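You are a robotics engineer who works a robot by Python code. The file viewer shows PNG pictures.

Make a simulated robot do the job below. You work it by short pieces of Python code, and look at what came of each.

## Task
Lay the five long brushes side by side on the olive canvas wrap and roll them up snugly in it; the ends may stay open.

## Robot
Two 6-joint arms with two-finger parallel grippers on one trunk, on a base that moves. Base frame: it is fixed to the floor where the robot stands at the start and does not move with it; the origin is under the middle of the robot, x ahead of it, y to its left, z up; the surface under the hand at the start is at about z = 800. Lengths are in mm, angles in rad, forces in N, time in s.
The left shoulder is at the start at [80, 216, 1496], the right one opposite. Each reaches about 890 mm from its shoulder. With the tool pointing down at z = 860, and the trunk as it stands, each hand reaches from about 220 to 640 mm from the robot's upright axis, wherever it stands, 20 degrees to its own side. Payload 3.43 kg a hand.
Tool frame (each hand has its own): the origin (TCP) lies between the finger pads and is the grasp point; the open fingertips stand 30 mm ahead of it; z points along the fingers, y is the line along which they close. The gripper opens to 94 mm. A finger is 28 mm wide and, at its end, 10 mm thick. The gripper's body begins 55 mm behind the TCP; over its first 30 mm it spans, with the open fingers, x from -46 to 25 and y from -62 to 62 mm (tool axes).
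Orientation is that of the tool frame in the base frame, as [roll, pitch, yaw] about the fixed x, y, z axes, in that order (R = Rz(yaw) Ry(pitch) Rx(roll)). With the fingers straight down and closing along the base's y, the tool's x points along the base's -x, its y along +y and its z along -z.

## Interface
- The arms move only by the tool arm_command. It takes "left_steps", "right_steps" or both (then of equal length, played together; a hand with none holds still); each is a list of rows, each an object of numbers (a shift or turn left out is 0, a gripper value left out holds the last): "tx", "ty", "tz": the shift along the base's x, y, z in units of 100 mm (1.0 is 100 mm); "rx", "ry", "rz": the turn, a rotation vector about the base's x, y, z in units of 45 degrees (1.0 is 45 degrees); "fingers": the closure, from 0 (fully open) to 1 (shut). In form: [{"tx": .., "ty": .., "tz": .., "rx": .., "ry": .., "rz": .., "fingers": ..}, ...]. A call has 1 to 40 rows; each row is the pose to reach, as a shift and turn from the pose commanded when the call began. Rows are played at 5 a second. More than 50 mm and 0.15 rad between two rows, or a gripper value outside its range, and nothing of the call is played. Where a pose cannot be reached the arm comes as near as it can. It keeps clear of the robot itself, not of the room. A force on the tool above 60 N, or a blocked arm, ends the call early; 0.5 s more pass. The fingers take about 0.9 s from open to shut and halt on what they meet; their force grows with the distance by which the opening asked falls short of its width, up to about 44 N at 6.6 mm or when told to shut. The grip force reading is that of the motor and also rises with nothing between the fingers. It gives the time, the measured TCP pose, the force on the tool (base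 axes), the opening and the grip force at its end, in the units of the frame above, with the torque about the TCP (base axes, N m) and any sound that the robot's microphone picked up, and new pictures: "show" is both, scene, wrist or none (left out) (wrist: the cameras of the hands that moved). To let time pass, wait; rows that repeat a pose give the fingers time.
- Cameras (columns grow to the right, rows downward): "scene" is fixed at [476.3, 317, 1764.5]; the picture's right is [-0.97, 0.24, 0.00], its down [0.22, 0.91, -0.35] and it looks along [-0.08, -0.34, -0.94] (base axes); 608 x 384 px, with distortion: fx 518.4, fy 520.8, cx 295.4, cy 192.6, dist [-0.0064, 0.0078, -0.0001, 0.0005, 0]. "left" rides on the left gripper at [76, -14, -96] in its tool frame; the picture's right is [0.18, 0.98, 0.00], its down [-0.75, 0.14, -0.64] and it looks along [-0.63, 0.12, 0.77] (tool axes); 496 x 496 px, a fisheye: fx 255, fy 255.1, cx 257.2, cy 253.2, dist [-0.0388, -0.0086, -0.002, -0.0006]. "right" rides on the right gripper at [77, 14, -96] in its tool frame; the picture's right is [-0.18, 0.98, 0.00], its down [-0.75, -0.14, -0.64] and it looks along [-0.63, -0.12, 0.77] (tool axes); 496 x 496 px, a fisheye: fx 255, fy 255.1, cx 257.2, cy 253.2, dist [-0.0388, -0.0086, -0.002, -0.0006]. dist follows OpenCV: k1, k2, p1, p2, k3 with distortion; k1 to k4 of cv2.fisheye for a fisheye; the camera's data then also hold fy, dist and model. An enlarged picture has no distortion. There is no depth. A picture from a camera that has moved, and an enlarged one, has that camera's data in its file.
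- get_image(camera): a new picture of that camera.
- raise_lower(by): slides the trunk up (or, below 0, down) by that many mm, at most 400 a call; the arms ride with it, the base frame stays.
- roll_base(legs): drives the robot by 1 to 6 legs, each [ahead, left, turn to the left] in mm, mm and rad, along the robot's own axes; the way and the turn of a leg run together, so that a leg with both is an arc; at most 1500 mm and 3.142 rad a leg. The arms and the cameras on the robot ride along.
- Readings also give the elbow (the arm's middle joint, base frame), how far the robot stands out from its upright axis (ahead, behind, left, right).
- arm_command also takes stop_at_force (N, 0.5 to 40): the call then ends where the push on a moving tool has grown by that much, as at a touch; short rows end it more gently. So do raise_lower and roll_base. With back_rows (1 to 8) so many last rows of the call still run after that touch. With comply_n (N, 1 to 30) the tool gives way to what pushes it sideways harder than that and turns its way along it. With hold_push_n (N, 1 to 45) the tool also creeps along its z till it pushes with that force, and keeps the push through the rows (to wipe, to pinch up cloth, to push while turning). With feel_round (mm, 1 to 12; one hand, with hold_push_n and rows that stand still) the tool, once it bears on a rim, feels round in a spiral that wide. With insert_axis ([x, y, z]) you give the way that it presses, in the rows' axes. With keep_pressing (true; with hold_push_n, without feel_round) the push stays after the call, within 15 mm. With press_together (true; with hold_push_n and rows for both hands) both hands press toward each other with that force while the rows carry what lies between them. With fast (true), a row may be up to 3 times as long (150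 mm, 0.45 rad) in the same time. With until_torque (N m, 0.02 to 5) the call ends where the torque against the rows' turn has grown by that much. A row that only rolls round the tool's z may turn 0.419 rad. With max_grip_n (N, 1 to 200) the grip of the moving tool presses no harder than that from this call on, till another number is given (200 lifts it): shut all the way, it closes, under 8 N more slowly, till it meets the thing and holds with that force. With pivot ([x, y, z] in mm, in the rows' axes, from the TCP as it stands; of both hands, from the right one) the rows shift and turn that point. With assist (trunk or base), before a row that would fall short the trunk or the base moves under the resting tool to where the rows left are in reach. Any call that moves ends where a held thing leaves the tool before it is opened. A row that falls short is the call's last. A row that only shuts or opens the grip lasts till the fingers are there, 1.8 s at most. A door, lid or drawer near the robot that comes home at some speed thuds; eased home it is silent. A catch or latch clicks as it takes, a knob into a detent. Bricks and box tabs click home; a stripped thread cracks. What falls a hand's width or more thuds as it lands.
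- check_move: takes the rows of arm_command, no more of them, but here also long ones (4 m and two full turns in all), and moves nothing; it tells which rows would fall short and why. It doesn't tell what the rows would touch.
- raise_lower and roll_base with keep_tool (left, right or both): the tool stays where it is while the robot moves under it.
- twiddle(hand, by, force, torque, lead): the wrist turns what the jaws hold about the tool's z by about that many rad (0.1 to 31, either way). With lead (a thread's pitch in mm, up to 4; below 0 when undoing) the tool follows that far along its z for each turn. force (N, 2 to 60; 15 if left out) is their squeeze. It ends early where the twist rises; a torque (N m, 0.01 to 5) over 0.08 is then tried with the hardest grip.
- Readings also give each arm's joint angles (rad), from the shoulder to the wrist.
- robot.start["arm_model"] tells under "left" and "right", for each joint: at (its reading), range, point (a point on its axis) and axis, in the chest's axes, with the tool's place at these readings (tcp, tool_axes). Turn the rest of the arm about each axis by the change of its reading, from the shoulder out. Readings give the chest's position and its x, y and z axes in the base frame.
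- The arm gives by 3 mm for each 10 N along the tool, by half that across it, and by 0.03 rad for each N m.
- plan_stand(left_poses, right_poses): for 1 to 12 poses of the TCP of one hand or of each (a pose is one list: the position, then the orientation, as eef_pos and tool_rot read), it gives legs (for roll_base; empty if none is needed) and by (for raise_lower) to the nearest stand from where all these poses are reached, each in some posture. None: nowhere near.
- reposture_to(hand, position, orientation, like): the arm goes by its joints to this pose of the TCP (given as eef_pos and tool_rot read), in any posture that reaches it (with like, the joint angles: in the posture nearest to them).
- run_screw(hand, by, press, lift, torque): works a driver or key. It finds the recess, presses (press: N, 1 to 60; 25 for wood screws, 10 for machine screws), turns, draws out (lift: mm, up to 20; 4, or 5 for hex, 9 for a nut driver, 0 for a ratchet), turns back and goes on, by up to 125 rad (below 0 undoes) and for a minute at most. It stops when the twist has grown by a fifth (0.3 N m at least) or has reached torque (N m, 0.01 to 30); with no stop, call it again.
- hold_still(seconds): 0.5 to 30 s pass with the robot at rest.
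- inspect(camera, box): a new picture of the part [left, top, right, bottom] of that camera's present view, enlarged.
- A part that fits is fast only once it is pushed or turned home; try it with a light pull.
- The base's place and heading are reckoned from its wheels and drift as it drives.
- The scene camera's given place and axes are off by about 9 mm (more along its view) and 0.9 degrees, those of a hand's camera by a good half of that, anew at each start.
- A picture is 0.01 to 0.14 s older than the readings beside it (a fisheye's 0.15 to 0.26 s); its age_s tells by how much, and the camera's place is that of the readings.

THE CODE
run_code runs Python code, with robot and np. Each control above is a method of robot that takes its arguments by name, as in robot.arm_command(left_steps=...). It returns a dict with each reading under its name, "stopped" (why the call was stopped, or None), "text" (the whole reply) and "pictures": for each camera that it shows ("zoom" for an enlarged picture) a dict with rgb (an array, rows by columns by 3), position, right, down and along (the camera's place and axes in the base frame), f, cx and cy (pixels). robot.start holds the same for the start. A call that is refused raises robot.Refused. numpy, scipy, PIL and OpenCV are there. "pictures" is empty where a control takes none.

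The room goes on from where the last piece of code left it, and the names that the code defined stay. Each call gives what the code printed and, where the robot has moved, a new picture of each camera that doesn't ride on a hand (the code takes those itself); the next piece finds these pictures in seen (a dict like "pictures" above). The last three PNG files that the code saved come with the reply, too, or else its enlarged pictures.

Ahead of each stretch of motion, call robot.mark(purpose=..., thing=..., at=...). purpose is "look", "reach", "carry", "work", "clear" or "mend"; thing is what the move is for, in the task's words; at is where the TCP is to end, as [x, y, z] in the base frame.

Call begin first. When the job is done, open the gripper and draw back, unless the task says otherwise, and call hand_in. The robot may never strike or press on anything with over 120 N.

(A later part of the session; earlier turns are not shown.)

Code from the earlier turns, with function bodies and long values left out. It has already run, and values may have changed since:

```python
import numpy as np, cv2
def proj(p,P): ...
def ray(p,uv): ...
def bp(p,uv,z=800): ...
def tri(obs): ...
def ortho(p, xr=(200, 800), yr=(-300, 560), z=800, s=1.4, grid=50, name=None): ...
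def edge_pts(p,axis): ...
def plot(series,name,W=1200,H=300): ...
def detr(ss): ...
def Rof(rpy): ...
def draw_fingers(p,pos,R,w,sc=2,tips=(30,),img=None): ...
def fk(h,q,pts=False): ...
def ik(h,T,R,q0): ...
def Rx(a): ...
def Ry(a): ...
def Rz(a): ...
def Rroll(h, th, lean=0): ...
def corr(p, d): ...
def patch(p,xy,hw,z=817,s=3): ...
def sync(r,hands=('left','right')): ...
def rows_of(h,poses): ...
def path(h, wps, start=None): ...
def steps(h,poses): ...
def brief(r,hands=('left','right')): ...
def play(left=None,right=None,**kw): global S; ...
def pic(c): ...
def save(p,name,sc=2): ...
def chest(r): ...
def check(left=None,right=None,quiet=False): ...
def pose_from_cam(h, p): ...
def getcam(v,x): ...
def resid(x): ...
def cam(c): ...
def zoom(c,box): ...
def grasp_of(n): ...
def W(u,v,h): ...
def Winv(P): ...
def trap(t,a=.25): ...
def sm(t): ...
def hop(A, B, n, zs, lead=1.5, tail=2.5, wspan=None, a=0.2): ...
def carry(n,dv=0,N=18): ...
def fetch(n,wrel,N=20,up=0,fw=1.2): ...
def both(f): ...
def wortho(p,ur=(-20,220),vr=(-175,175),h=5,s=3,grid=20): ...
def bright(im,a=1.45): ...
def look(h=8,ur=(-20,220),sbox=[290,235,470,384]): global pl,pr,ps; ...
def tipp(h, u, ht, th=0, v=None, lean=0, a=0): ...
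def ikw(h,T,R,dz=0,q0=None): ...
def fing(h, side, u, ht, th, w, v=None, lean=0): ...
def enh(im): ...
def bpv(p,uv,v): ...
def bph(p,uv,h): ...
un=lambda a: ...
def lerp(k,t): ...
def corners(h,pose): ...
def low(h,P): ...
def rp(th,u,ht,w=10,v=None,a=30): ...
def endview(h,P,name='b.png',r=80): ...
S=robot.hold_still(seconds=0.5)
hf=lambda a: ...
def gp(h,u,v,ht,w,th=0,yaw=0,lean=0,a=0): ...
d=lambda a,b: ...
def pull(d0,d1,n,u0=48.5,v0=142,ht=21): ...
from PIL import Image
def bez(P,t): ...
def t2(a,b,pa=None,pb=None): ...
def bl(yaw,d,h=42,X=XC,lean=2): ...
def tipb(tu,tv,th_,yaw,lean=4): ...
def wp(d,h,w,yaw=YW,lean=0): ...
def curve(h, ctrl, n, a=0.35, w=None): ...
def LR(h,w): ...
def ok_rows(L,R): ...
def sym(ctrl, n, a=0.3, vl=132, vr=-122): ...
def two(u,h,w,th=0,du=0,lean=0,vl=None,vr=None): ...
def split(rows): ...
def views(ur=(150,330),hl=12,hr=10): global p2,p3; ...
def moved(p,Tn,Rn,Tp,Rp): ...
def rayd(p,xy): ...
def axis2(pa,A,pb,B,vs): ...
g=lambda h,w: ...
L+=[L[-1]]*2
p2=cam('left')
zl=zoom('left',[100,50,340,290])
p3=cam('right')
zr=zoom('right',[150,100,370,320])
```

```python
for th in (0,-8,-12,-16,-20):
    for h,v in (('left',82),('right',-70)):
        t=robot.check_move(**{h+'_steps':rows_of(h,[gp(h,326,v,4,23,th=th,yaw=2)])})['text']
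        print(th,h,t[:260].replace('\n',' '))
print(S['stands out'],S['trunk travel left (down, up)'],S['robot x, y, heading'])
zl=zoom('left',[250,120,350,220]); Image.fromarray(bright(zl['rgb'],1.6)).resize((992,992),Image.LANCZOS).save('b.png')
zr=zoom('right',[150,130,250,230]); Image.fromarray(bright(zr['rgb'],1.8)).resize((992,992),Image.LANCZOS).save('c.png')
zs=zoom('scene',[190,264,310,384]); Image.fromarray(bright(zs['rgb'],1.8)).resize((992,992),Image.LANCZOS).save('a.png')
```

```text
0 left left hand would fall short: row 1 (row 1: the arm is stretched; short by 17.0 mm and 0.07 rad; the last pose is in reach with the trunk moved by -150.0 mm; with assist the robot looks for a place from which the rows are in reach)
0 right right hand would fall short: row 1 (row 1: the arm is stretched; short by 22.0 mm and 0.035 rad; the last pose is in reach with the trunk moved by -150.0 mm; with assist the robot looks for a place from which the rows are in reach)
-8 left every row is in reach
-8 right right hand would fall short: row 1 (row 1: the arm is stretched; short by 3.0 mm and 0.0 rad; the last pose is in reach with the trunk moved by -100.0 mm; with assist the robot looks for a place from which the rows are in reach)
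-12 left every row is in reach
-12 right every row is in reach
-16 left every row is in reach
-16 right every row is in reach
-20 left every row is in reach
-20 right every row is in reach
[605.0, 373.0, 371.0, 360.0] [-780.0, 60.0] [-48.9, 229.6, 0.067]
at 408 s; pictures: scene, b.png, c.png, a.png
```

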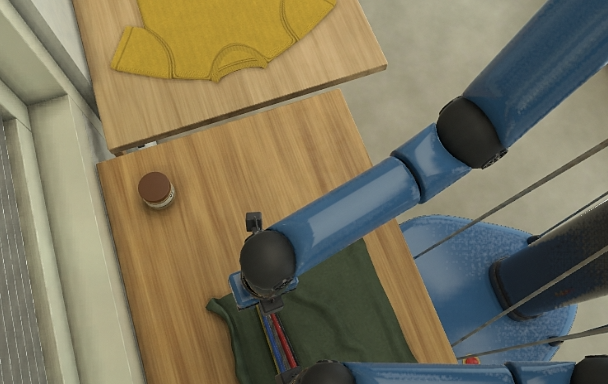

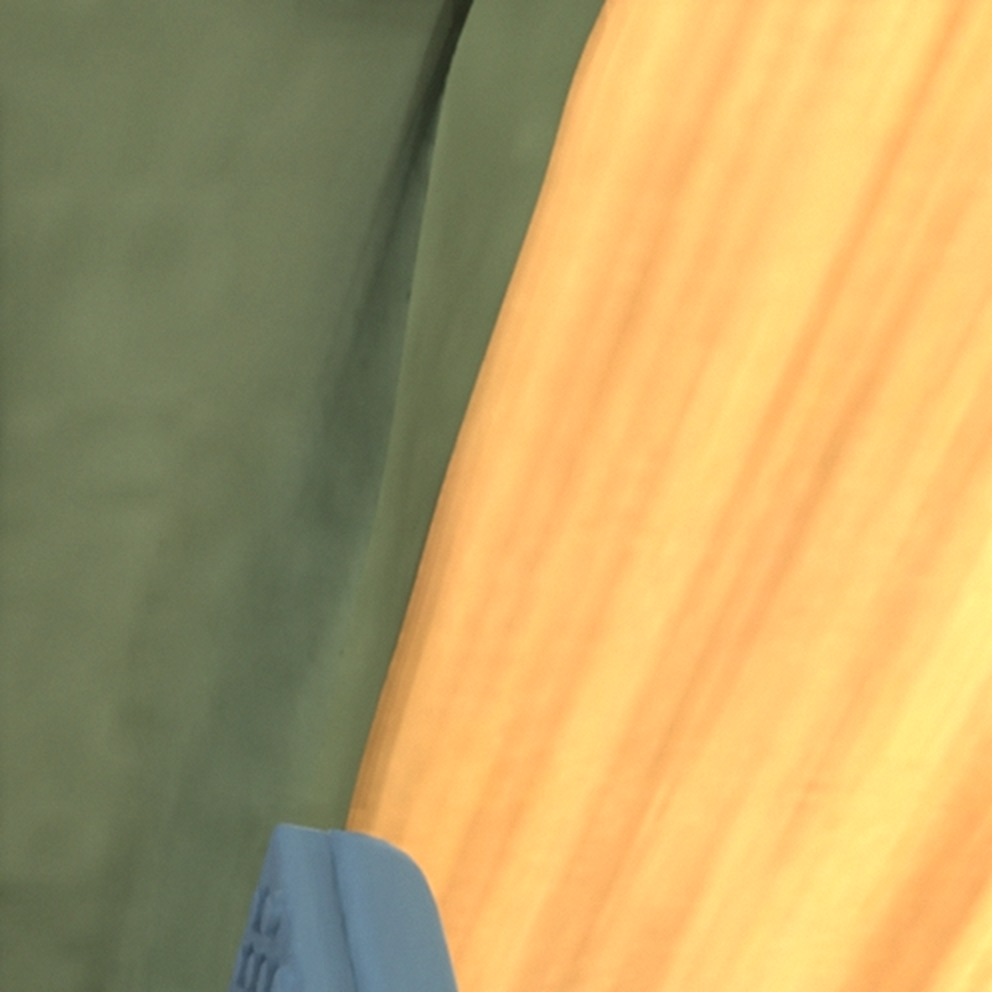

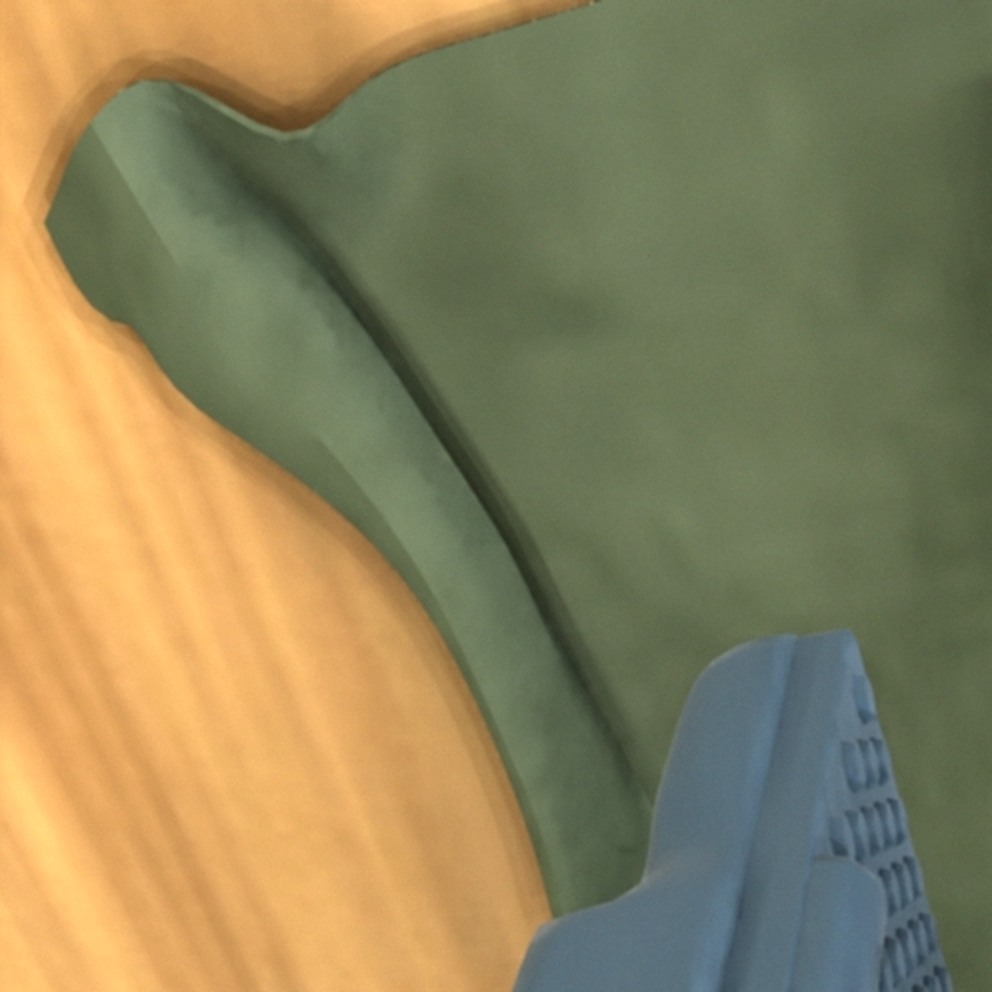

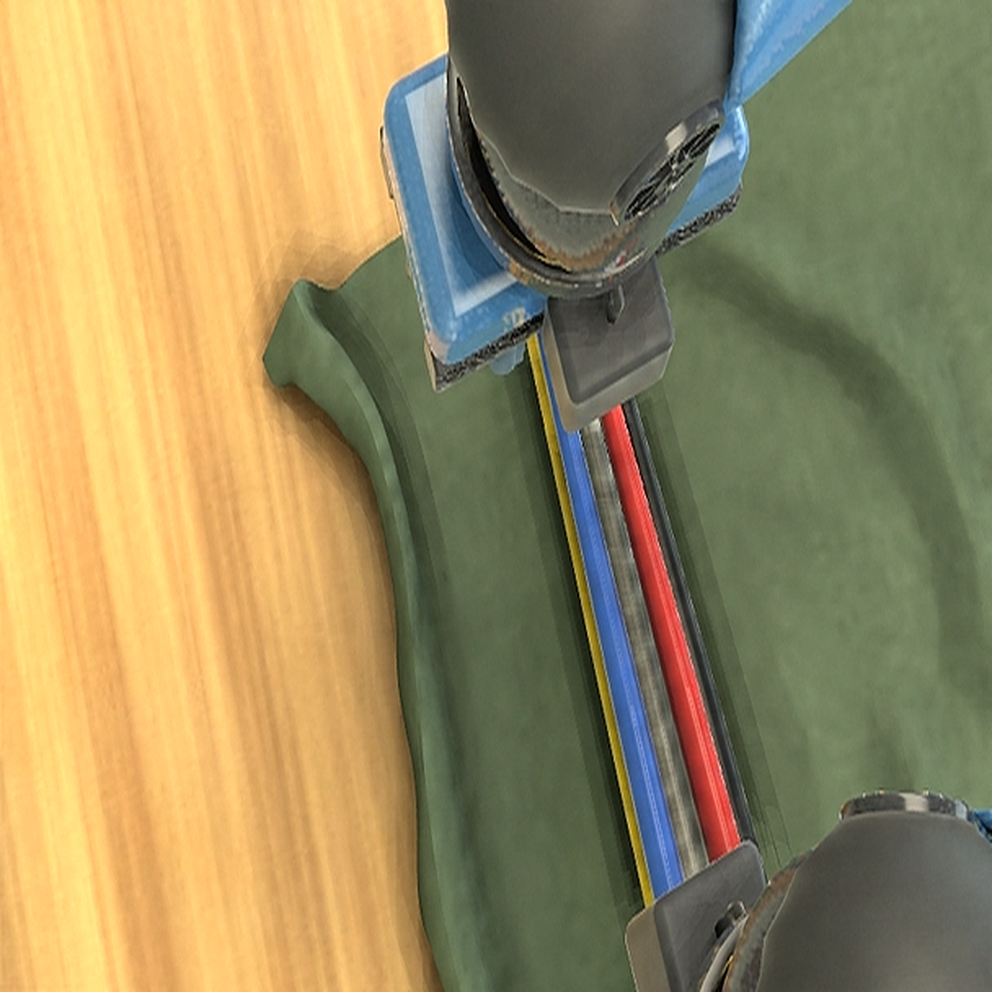

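```python
robot.mark(purpose='reach',thing='far edge of the olive canvas wrap',at=[float(x) for x in gp('left',326,80,7,28,th=-13)[0]])
L=curve('left',[(282,78,62,4,0,-18,23),(310,80,60,3,0,-16,28),(325,80,36,3,0,-14,28)],5); L+=[L[-1]]*2
R=curve('right',[(262,-100,70,4,0,-8,23),(305,-75,66,2,0,-13,28),(327,-62,36,0,0,-14,28)],6); R+=[R[-1]]
if check(left=L,right=R): play(left=L,right=R)
pl0,pr0=p2,p3
zl,zr=views(ur=(210,380),hl=14,hr=14)
print(Winv(p2['position']),Winv(p3['position']))
```

```text
check 7 [(13.6, 0.019), (17.8, 0.03)] every row is in reach
t 410.3 stopped: None chest z 1468.9
  left [564.0, 349.3, 866.3] err [1.1 0.1 0.2] [-0.003  0.002 -0.001] w 28.2 gf 0.0 F [-0.3, 0.0, -0.2] q [-0.29, 0.5, 0.0, 0.85, -0.09, -1.13, -1.21]
  right [576.2, 208.3, 866.1] err [ 0.7  0.2 -0. ] [0.005 0.001 0.005] w 26.7 gf 0.0 F [-0.7, -0.5, 0.1] q [-0.29, 0.52, 0.0, 0.82, -0.07, -1.11, -1.26]
  | left joints allow a turn about the tool's z of: [1.745, -4.189]
  | right joints allow a turn about the tool's z of: [4.189, -1.745]
[279.48139593 150.5216973  146.94746994] [ 291.60103628 -126.52002686  148.01380477]
at 410 s; pictures: scene, b.png, c.png, a.png
```

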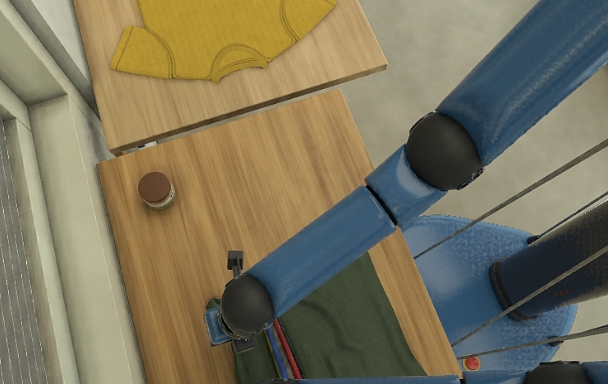

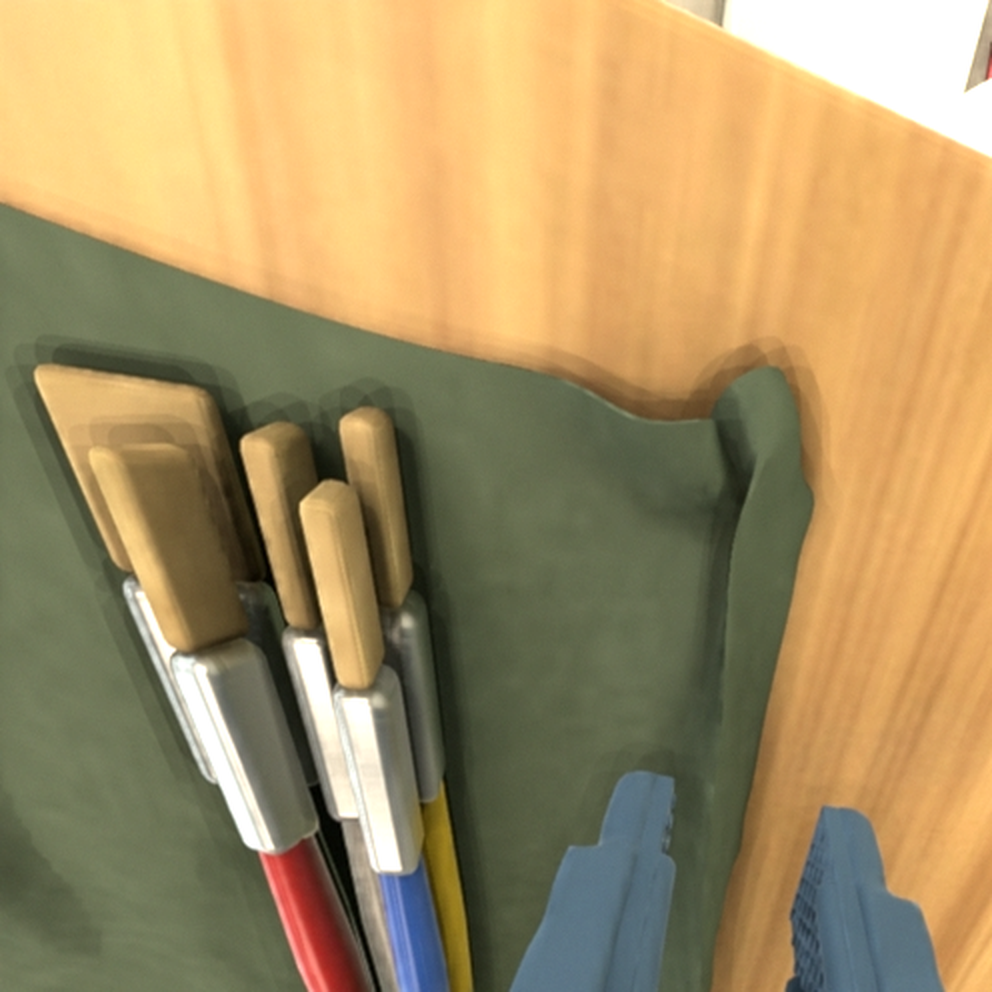

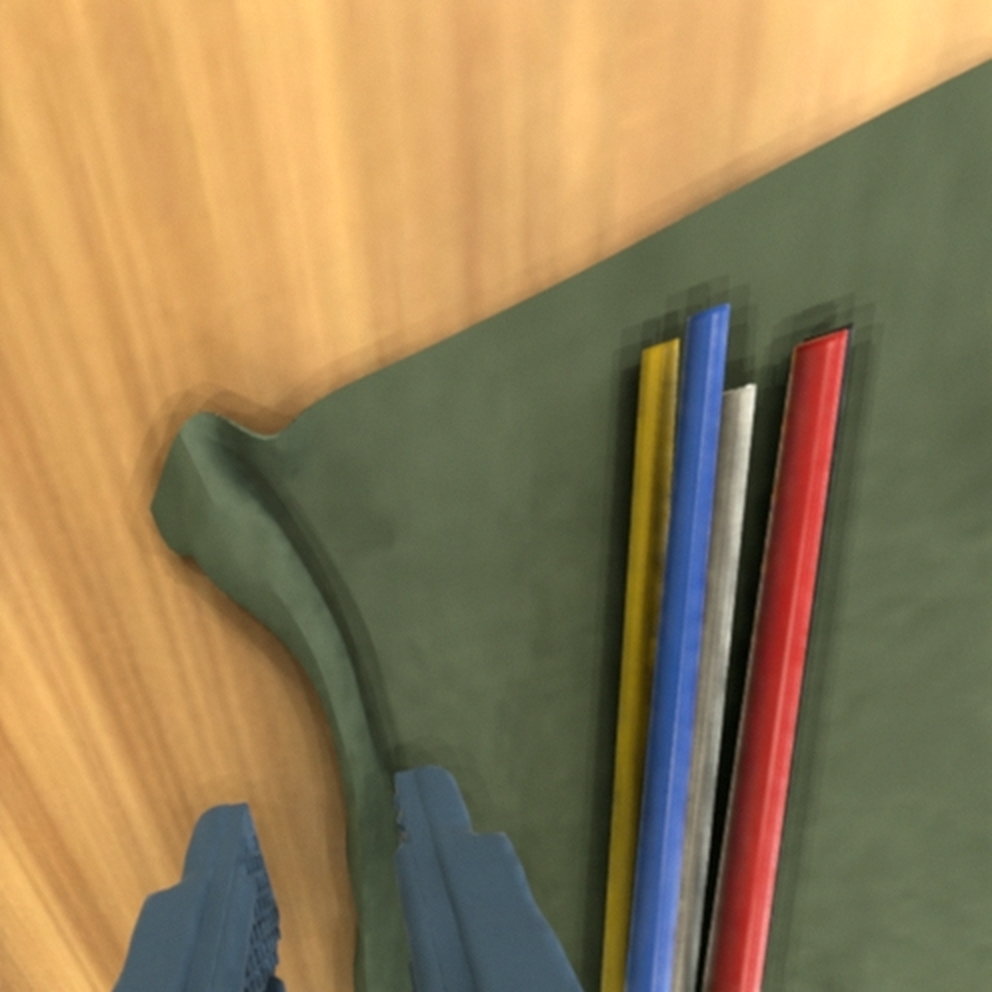

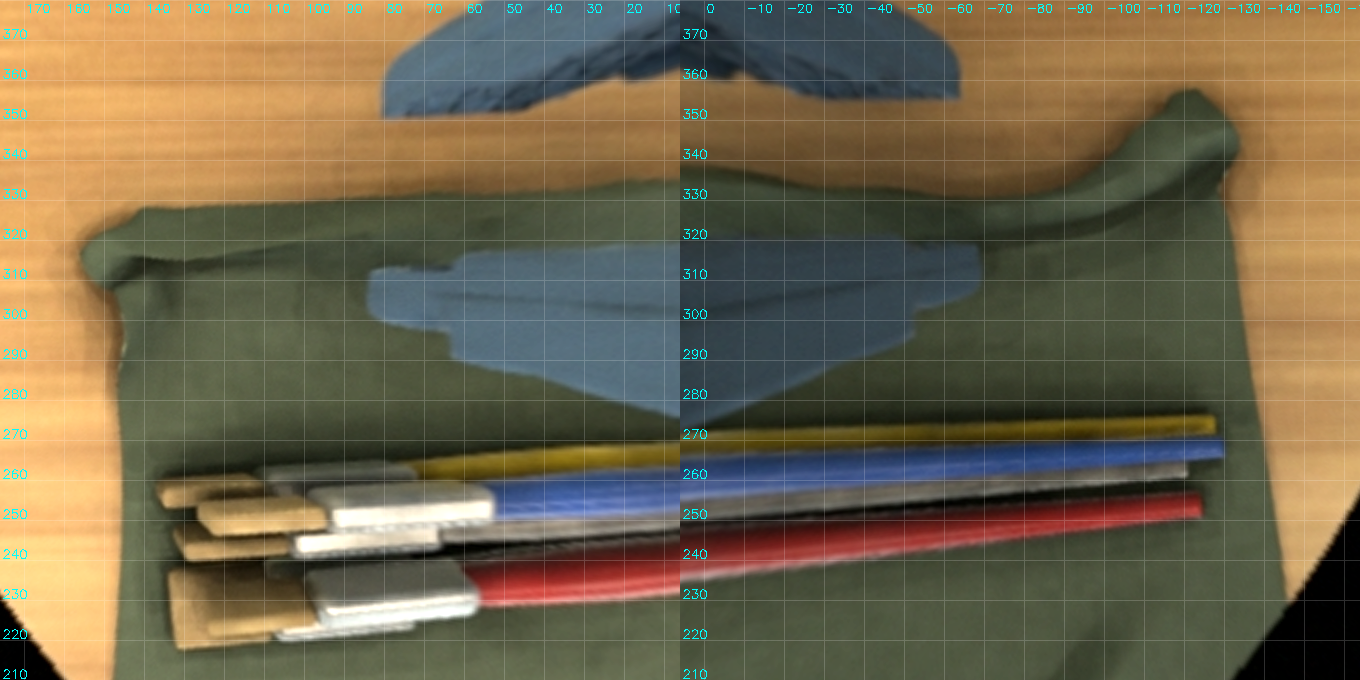

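```python
def pr(ul,hl,ur_,hr,th,w,yl=3,yr=1): return gp('left',ul,80,hl,w,th=th,yaw=yl),gp('right',ur_,-62,hr,w,th=th,yaw=yr)
rows=[pr(324.5,27,326,27,-14,23),pr(324.5,17,326,17,-14,22),pr(324.5,10.5,326,10.5,-14,22),pr(324.5,8.8,326,8.8,-14,22),pr(324.5,8,326,8,-14,14),pr(324.5,7,326,7,-14,8),pr(324.5,6,326,6,-14,0),pr(324.5,6,326,6,-14,0)]
L,R=split(rows)
if check(left=L,right=R):
    play(left=L,right=R)
    robot.mark(purpose='work',thing='far edge of the olive canvas wrap',at=[float(x) for x in gp('left',226,80,37,0,th=-52)[0]])
    L,R=split([pr(324,12,325.5,12,-14,0),pr(321,24,322,23,-14,0),pr(316,34,318,31,-14,0),pr(311,42,314,38,-14,0),pr(311,42,314,38,-14,0)])
    if check(left=L,right=R): play(left=L,right=R)
zl,zr=views(ur=(210,380),hl=14,hr=14)
```

```text
check 8 [(10.0, 0.0), (10.0, 0.017)] every row is in reach
t 412.8 stopped: None chest z 1468.9
  left [561.8, 349.4, 835.0] err [-0.6  0.2 -1.1] [-0.003  0.002 -0.001] w 1.8 gf 44.0 F [-0.3, 0.1, -0.5] q [-0.29, 0.57, 0.0, 0.63, -0.09, -0.97, -1.19]
  right [576.2, 209.5, 836.4] err [1.7 1.6 0.3] [0.003 0.001 0.001] w 2.1 gf 28.1 F [-0.2, 0.3, 1.3] q [-0.29, 0.6, 0.0, 0.59, -0.08, -0.95, -1.26]
  | left joints allow a turn about the tool's z of: [1.745, -4.189]
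  | right joints allow a turn about the tool's z of: [4.189, -1.745]
check 5 [(12.4, 0.0), (11.5, 0.0)] every row is in reach
t 414.2 stopped: None chest z 1468.9
  left [549.2, 347.0, 871.4] err [ 0.3 -1.2 -0.7] [-0.004  0.004 -0.001] w 1.8 gf 43.9 F [-0.2, -0.5, -0.5] q [-0.3, 0.44, 0.0, 0.97, -0.09, -1.19, -1.2]
  right [563.2, 208.0, 865.6] err [ 0.7  1.  -2.5] [0.003 0.003 0.001] w 2.1 gf 28.5 F [0.1, 0.6, -0.6] q [-0.3, 0.46, 0.0, 0.92, -0.07, -1.15, -1.27]
  | left joints allow a turn about the tool's z of: [1.745, -4.189]
  | right joints allow a turn about the tool's z of: [4.189, -1.745]
at 415 s; pictures: scene, b.png, c.png, a.png
```

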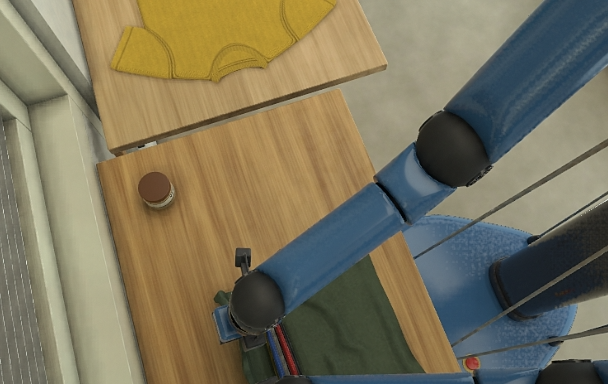

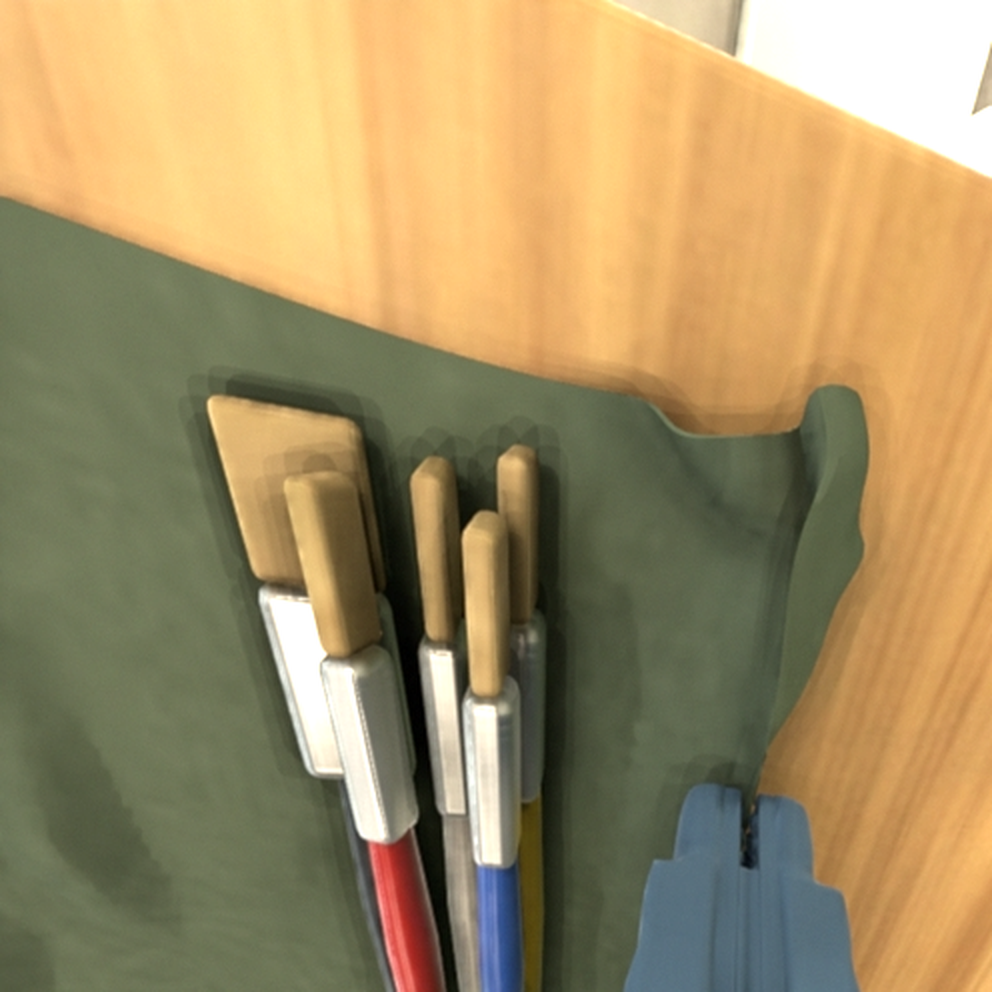

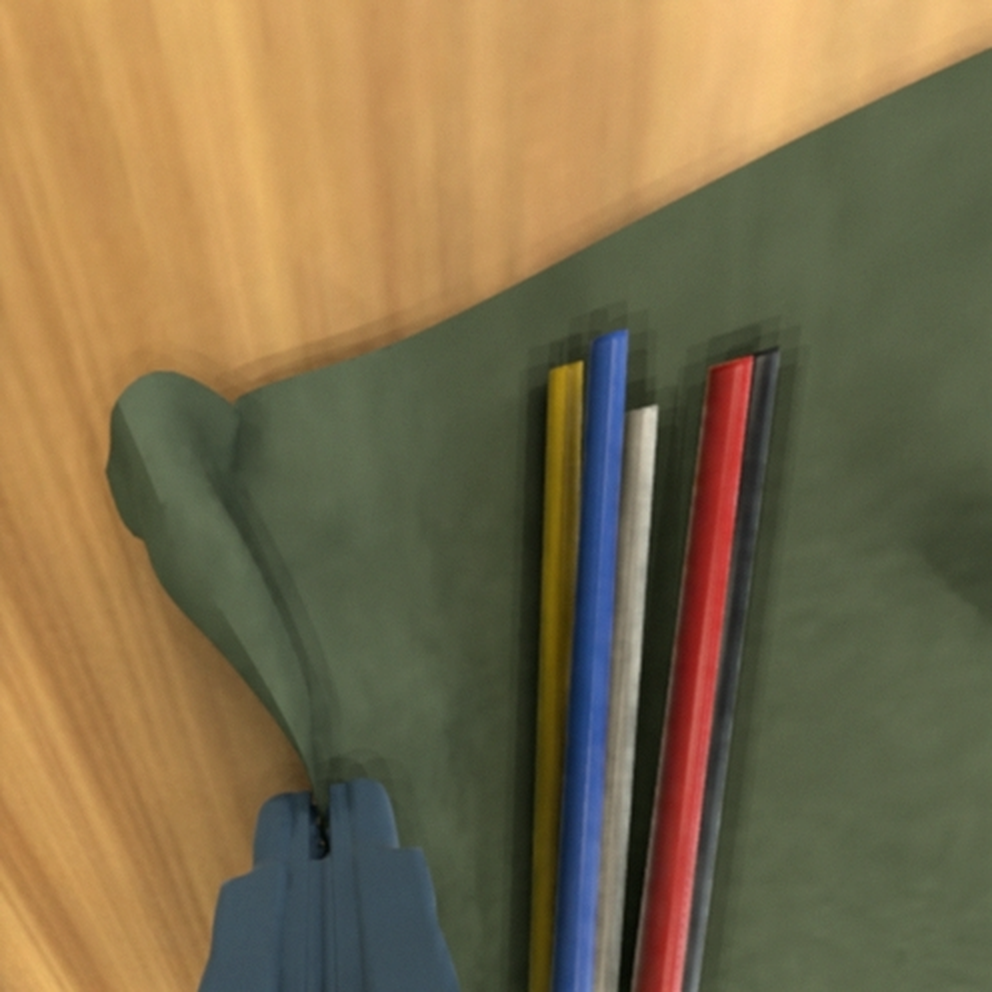

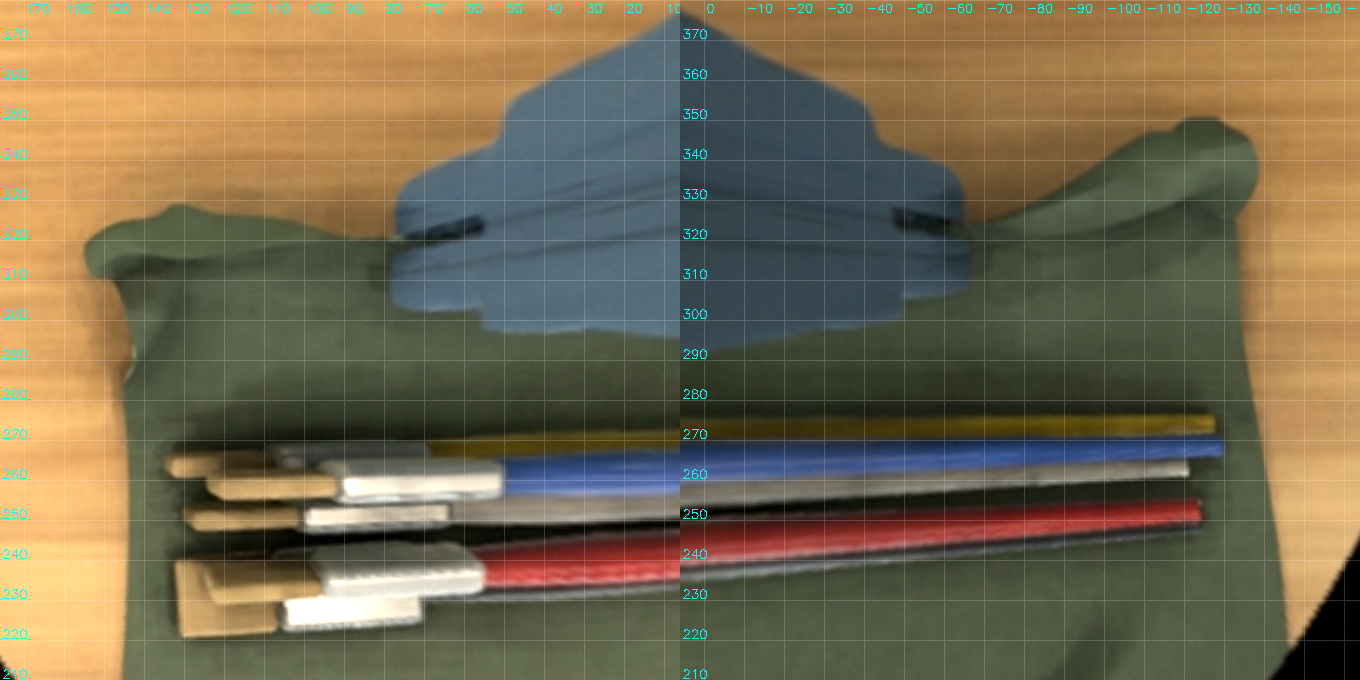

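```python
rows=[pr(304,49,307,45,-14,0),pr(296,55,298,52,-16,0),pr(286,59,289,56,-19,0),pr(276,61,279,58,-22,0),pr(266,62,269,58,-26,0),pr(256,60,259,56,-31,0),pr(248,57,251,52,-36,0),pr(241,53,244,46,-41,0),pr(236,48,239,40,-45,0),pr(233,44,236,35,-48,0),pr(233,44,236,35,-48,0)]
L,R=split(rows)
if check(left=L,right=R): play(left=L,right=R)
zl,zr=views(ur=(170,340),hl=22,hr=16)
```

```text
check 11 [(12.7, 0.087), (12.7, 0.087)] every row is in reach
t 417.6 stopped: None chest z 1468.9
  left [456.6, 341.3, 865.5] err [0.4 0.9 0.4] [-0.006 -0.002 -0.001] w 1.8 gf 43.7 F [-0.4, -0.8, -0.7] q [-0.49, -0.06, 0.0, 1.42, -0.63, -0.7, -0.68]
  right [471.2, 200.6, 854.9] err [ 1.4  0.8 -1.2] [-0.002  0.001  0.001] w 2.1 gf 28.5 F [-0.1, -0.7, -0.2] q [-0.48, -0.05, 0.0, 1.38, -0.59, -0.63, -0.76]
  | left joints allow a turn about the tool's z of: [2.269, -3.665]
  | right joints allow a turn about the tool's z of: [3.665, -2.269]
at 418 s; pictures: scene, b.png, c.png, a.png
```

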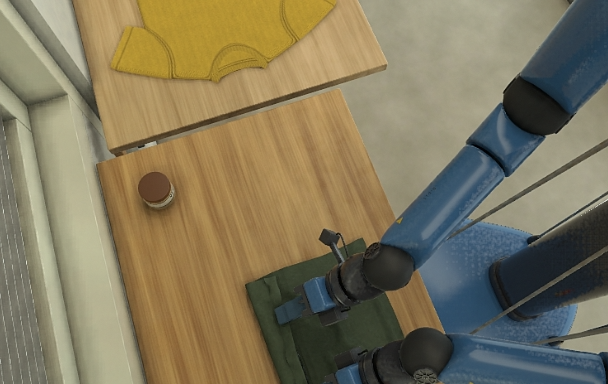

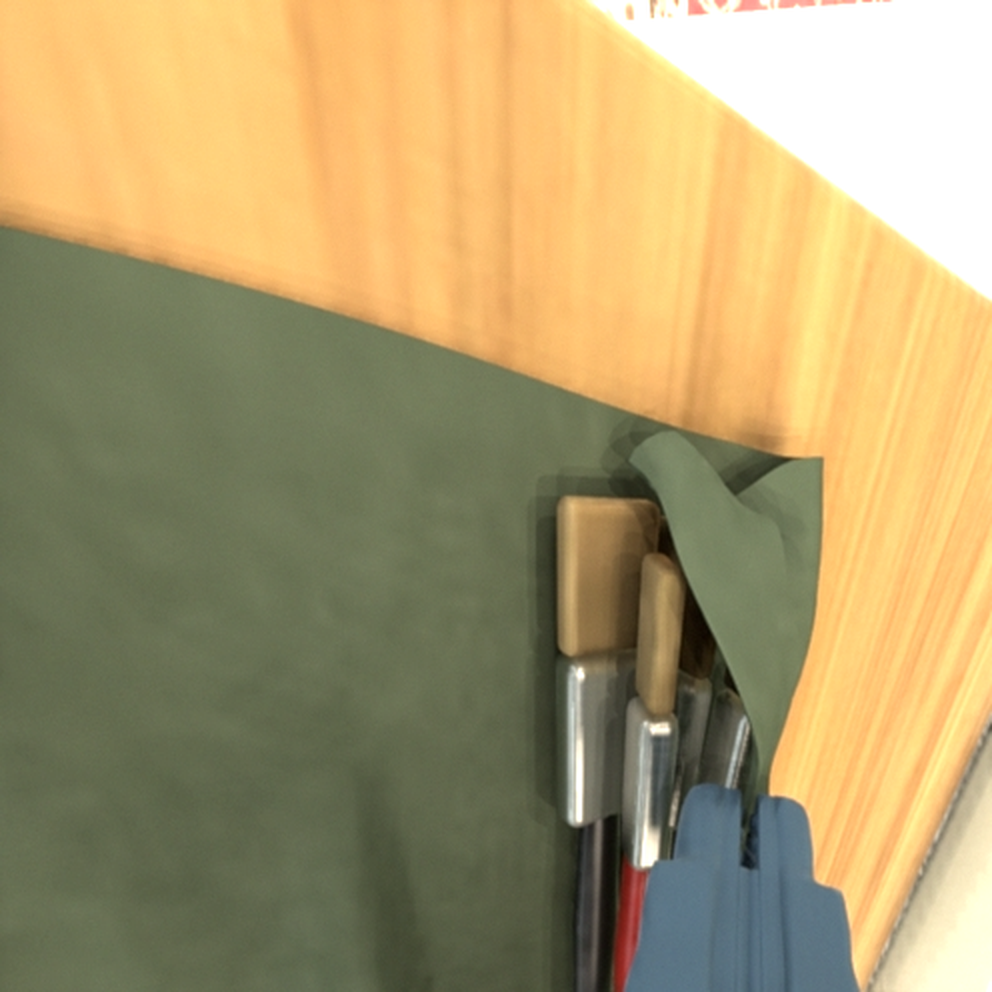

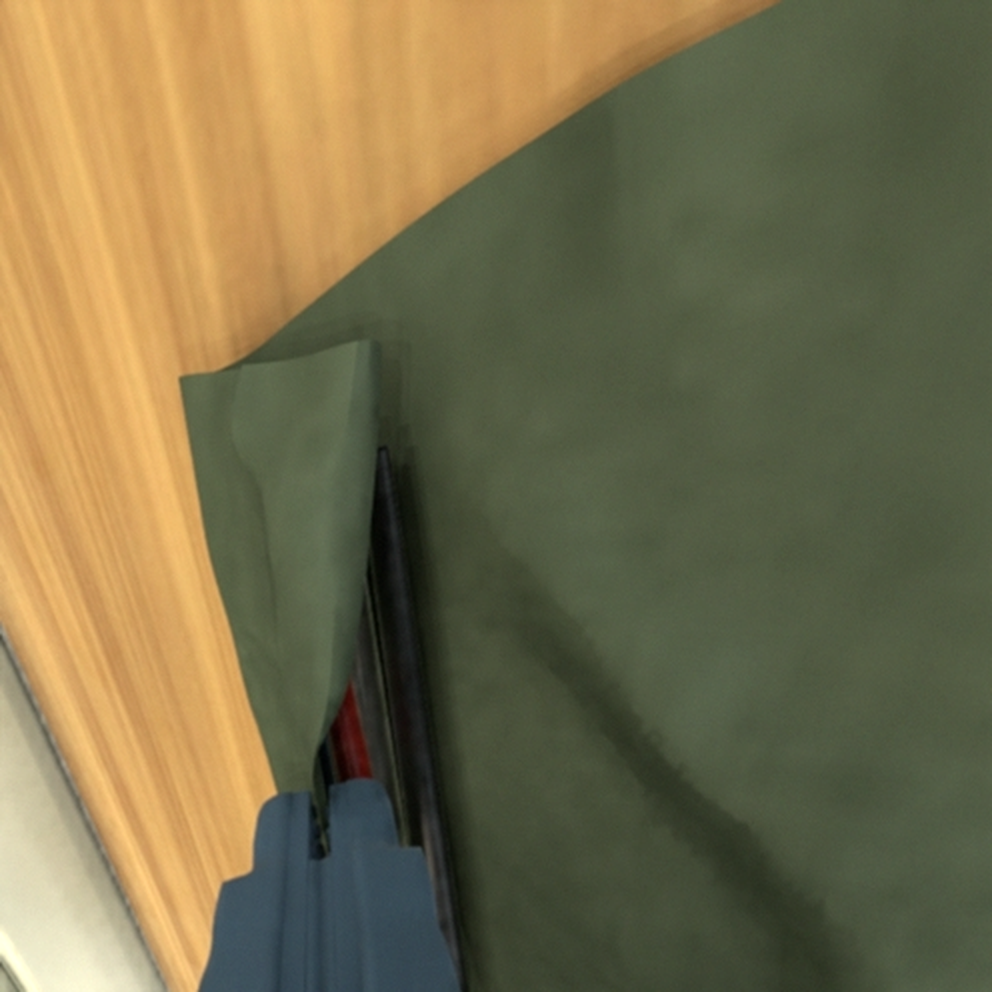

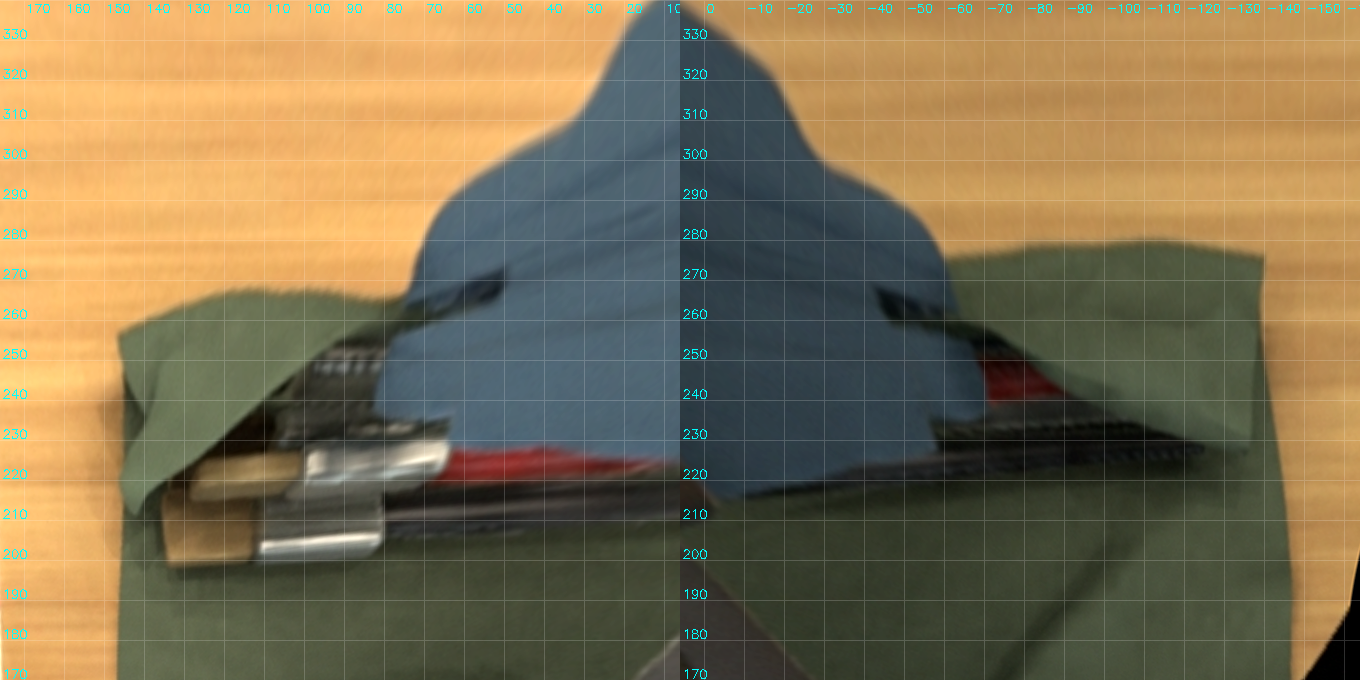

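```python
zl=zoom('left',[210,130,310,230]); Image.fromarray(bright(zl['rgb'],2.2)).resize((992,992),Image.LANCZOS).save('b.png')
zr=zoom('right',[205,105,325,225]); Image.fromarray(bright(zr['rgb'],2.4)).resize((992,992),Image.LANCZOS).save('c.png')
zs=zoom('scene',[225,264,345,384]); Image.fromarray(bright(zs['rgb'],2.0)).resize((992,992),Image.LANCZOS).save('a.png')
print(Winv(p2['position']),Winv(p3['position']))
for px in [(560,497),(657,505),(565,822),(590,657)]:
    pass
zl0=zoom('left',[100,50,320,270]); zr0=zoom('right',[180,40,400,260])
print('black near top',bph(zl0,(562/2,660/2),12),bph(zl0,(566/2,822/2),12),'red top',bph(zl0,(655/2,715/2),26))
print('black tip',bph(zr0,(384/2,448/2),7),bph(zr0,(430/2,850/2),9))
Image.fromarray(wortho(cam('scene'),ur=(0,340),vr=(-170,110),h=15,s=3,grid=20)).save('d.png')
```

```text
[131.82547738 147.12539408 112.90593645] [ 143.91506154 -128.19491915  104.55424614]
black near top [207.7903517  108.08208779  12.        ] [211.11250072  73.9043164   12.        ] red top [218.85599639 102.43298417  26.        ]
black tip [ 235.85993139 -124.30581531    7.        ] [230.94126594 -52.46689468   9.        ]
at 418 s; pictures: c.png, a.png, d.png
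```

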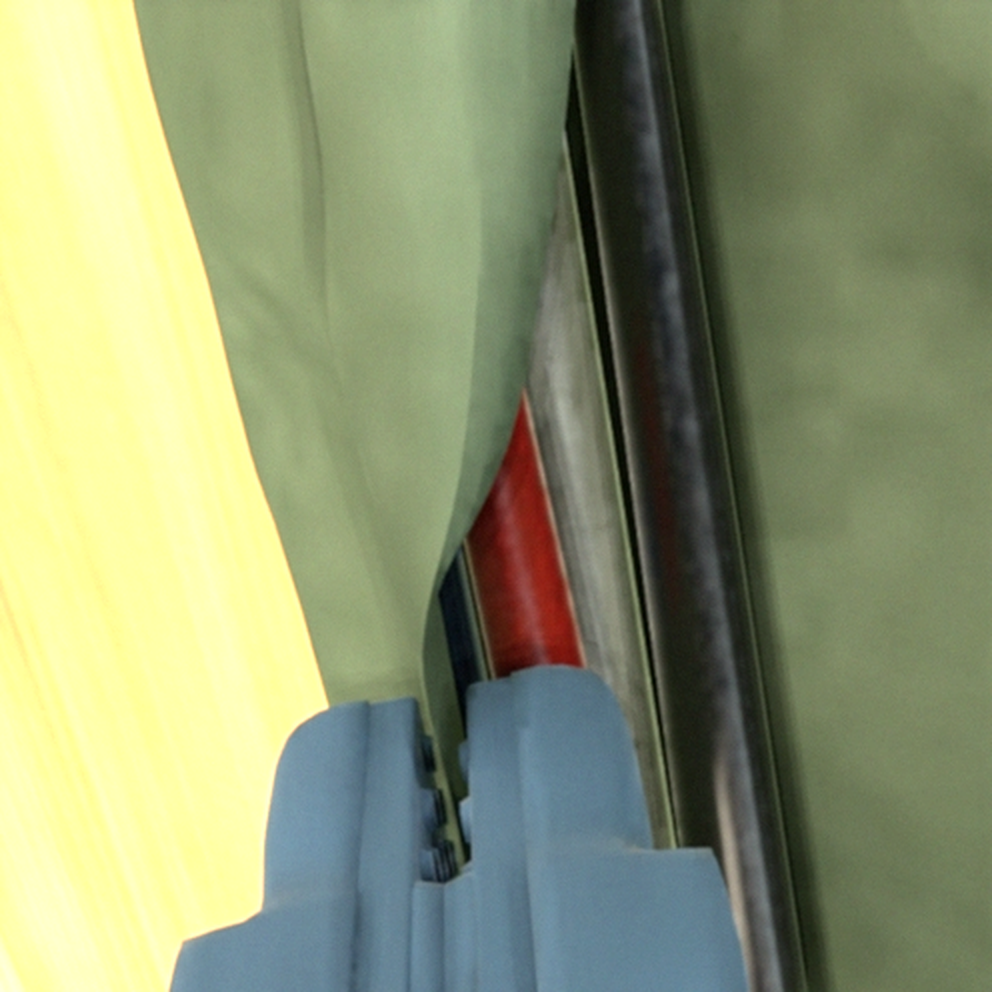

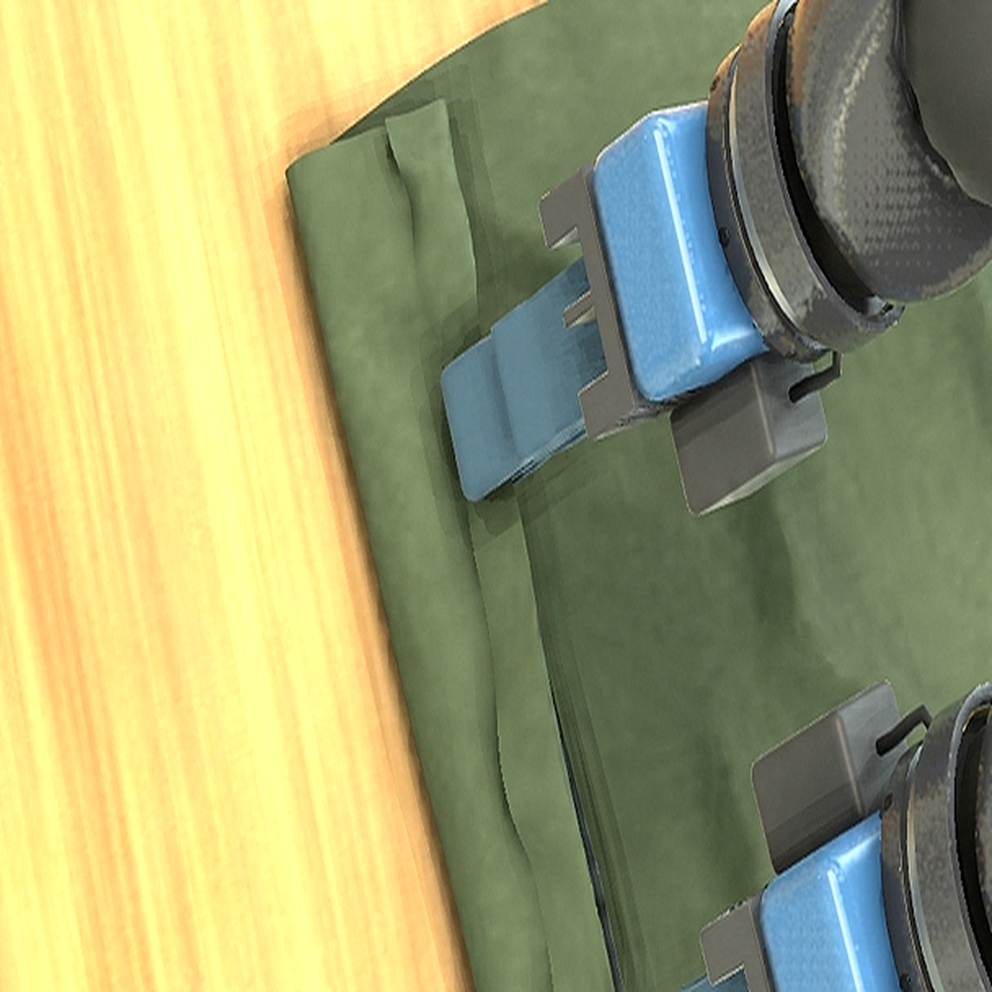

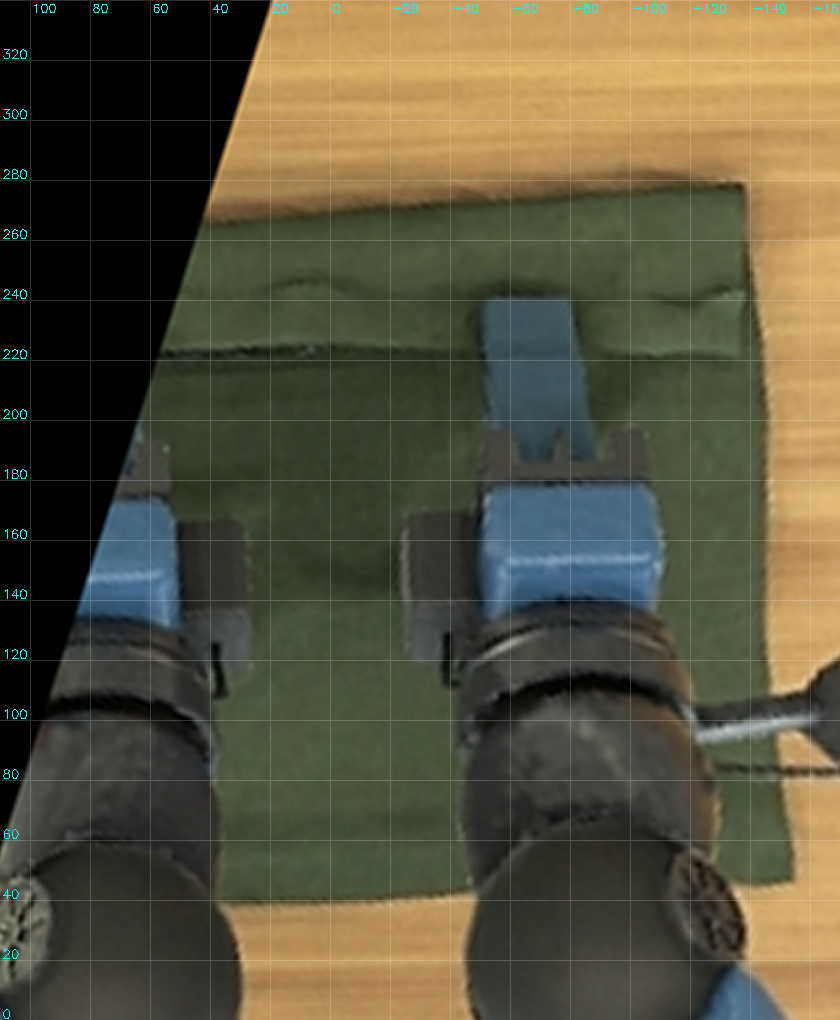

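```python
rows=[pr(228,41,234,30,-50,0),pr(224,38,232,26,-52,0),pr(223,37.5,231,25,-52,0),pr(223,37.5,231,25,-52,9),pr(222,38,230,25.5,-52,12),pr(222,38,230,25.5,-52,12)]
L,R=split(rows)
if check(left=L,right=R):
    play(left=L,right=R)
    robot.mark(purpose='clear',thing='far edge of the olive canvas wrap',at=[float(x) for x in gp('left',170,82,60,20,th=-40)[0]])
    rows=[pr(217,40,225,27,-52,12),pr(209,43,217,30,-52,12),pr(199,46,207,35,-51,12),pr(187,51,194,43,-48,16),pr(175,55,181,51,-44,20),pr(168,57,173,55,-41,22),pr(168,57,173,55,-41,22)]
    L,R=split(rows)
    if check(left=L,right=R): play(left=L,right=R)
def look3(boxl=[220,100,380,260],boxr=[130,100,290,260],ur=(140,320),k=1.7):
    global p2,p3,zl,zr
    p2=cam('left'); p3=cam('right')
    zl=zoom('left',boxl); Image.fromarray(bright(zl['rgb'],k)).resize((992,992),Image.LANCZOS).save('b.png')
    zr=zoom('right',boxr); Image.fromarray(bright(zr['rgb'],k+.2)).resize((992,992),Image.LANCZOS).save('c.png')
    zs=zoom('scene',[200,214,370,384]); Image.fromarray(wortho(zs,ur=ur,vr=(-170,110),h=15,s=4,grid=20)).save('a.png')
look3()
```

```text
check 6 [(6.8, 0.035), (6.4, 0.035)] every row is in reach
t 420.6 stopped: None chest z 1468.9
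  left [443.3, 340.7, 856.2] err [-0.6  1.3 -1.3] [-0.001 -0.001 -0.002] w 12.6 gf 0.1 F [-0.1, 0.1, -0.2] q [-0.53, -0.09, 0.0, 1.39, -0.8, -0.64, -0.5]
  right [463.1, 198.7, 843.2] err [ 0.6 -0.5 -1.8] [ 0.002  0.001 -0.001] w 12.0 gf 0.1 F [-0.9, 1.4, -0.5] q [-0.5, -0.06, 0.0, 1.31, -0.78, -0.54, -0.55]
  | left joints allow a turn about the tool's z of: [2.443, -3.491]
  | right joints allow a turn about the tool's z of: [3.491, -2.443]
check 7 [(12.6, 0.07), (15.1, 0.07)] every row is in reach
t 423.2 stopped: None chest z 1468.9
  left [394.7, 335.0, 878.9] err [ 0.7 -0.9 -1.7] [-0.001 -0.004 -0.007] w 22.6 gf 0.0 F [0.4, -0.4, 0.4] q [-0.56, -0.19, 0.0, 1.65, -0.5, -0.9, -0.76]
  right [409.7, 195.1, 877.7] err [ 0.1 -0.2 -0.9] [0.002 0.001 0.   ] w 22.3 gf 0.0 F [0.2, -0.2, 0.2] q [-0.54, -0.19, 0.0, 1.64, -0.44, -0.87, -0.86]
  | left joints allow a turn about the tool's z of: [2.269, -3.665]
  | right joints allow a turn about the tool's z of: [3.84, -2.094]
at 423 s; pictures: scene, b.png, c.png, a.png
```

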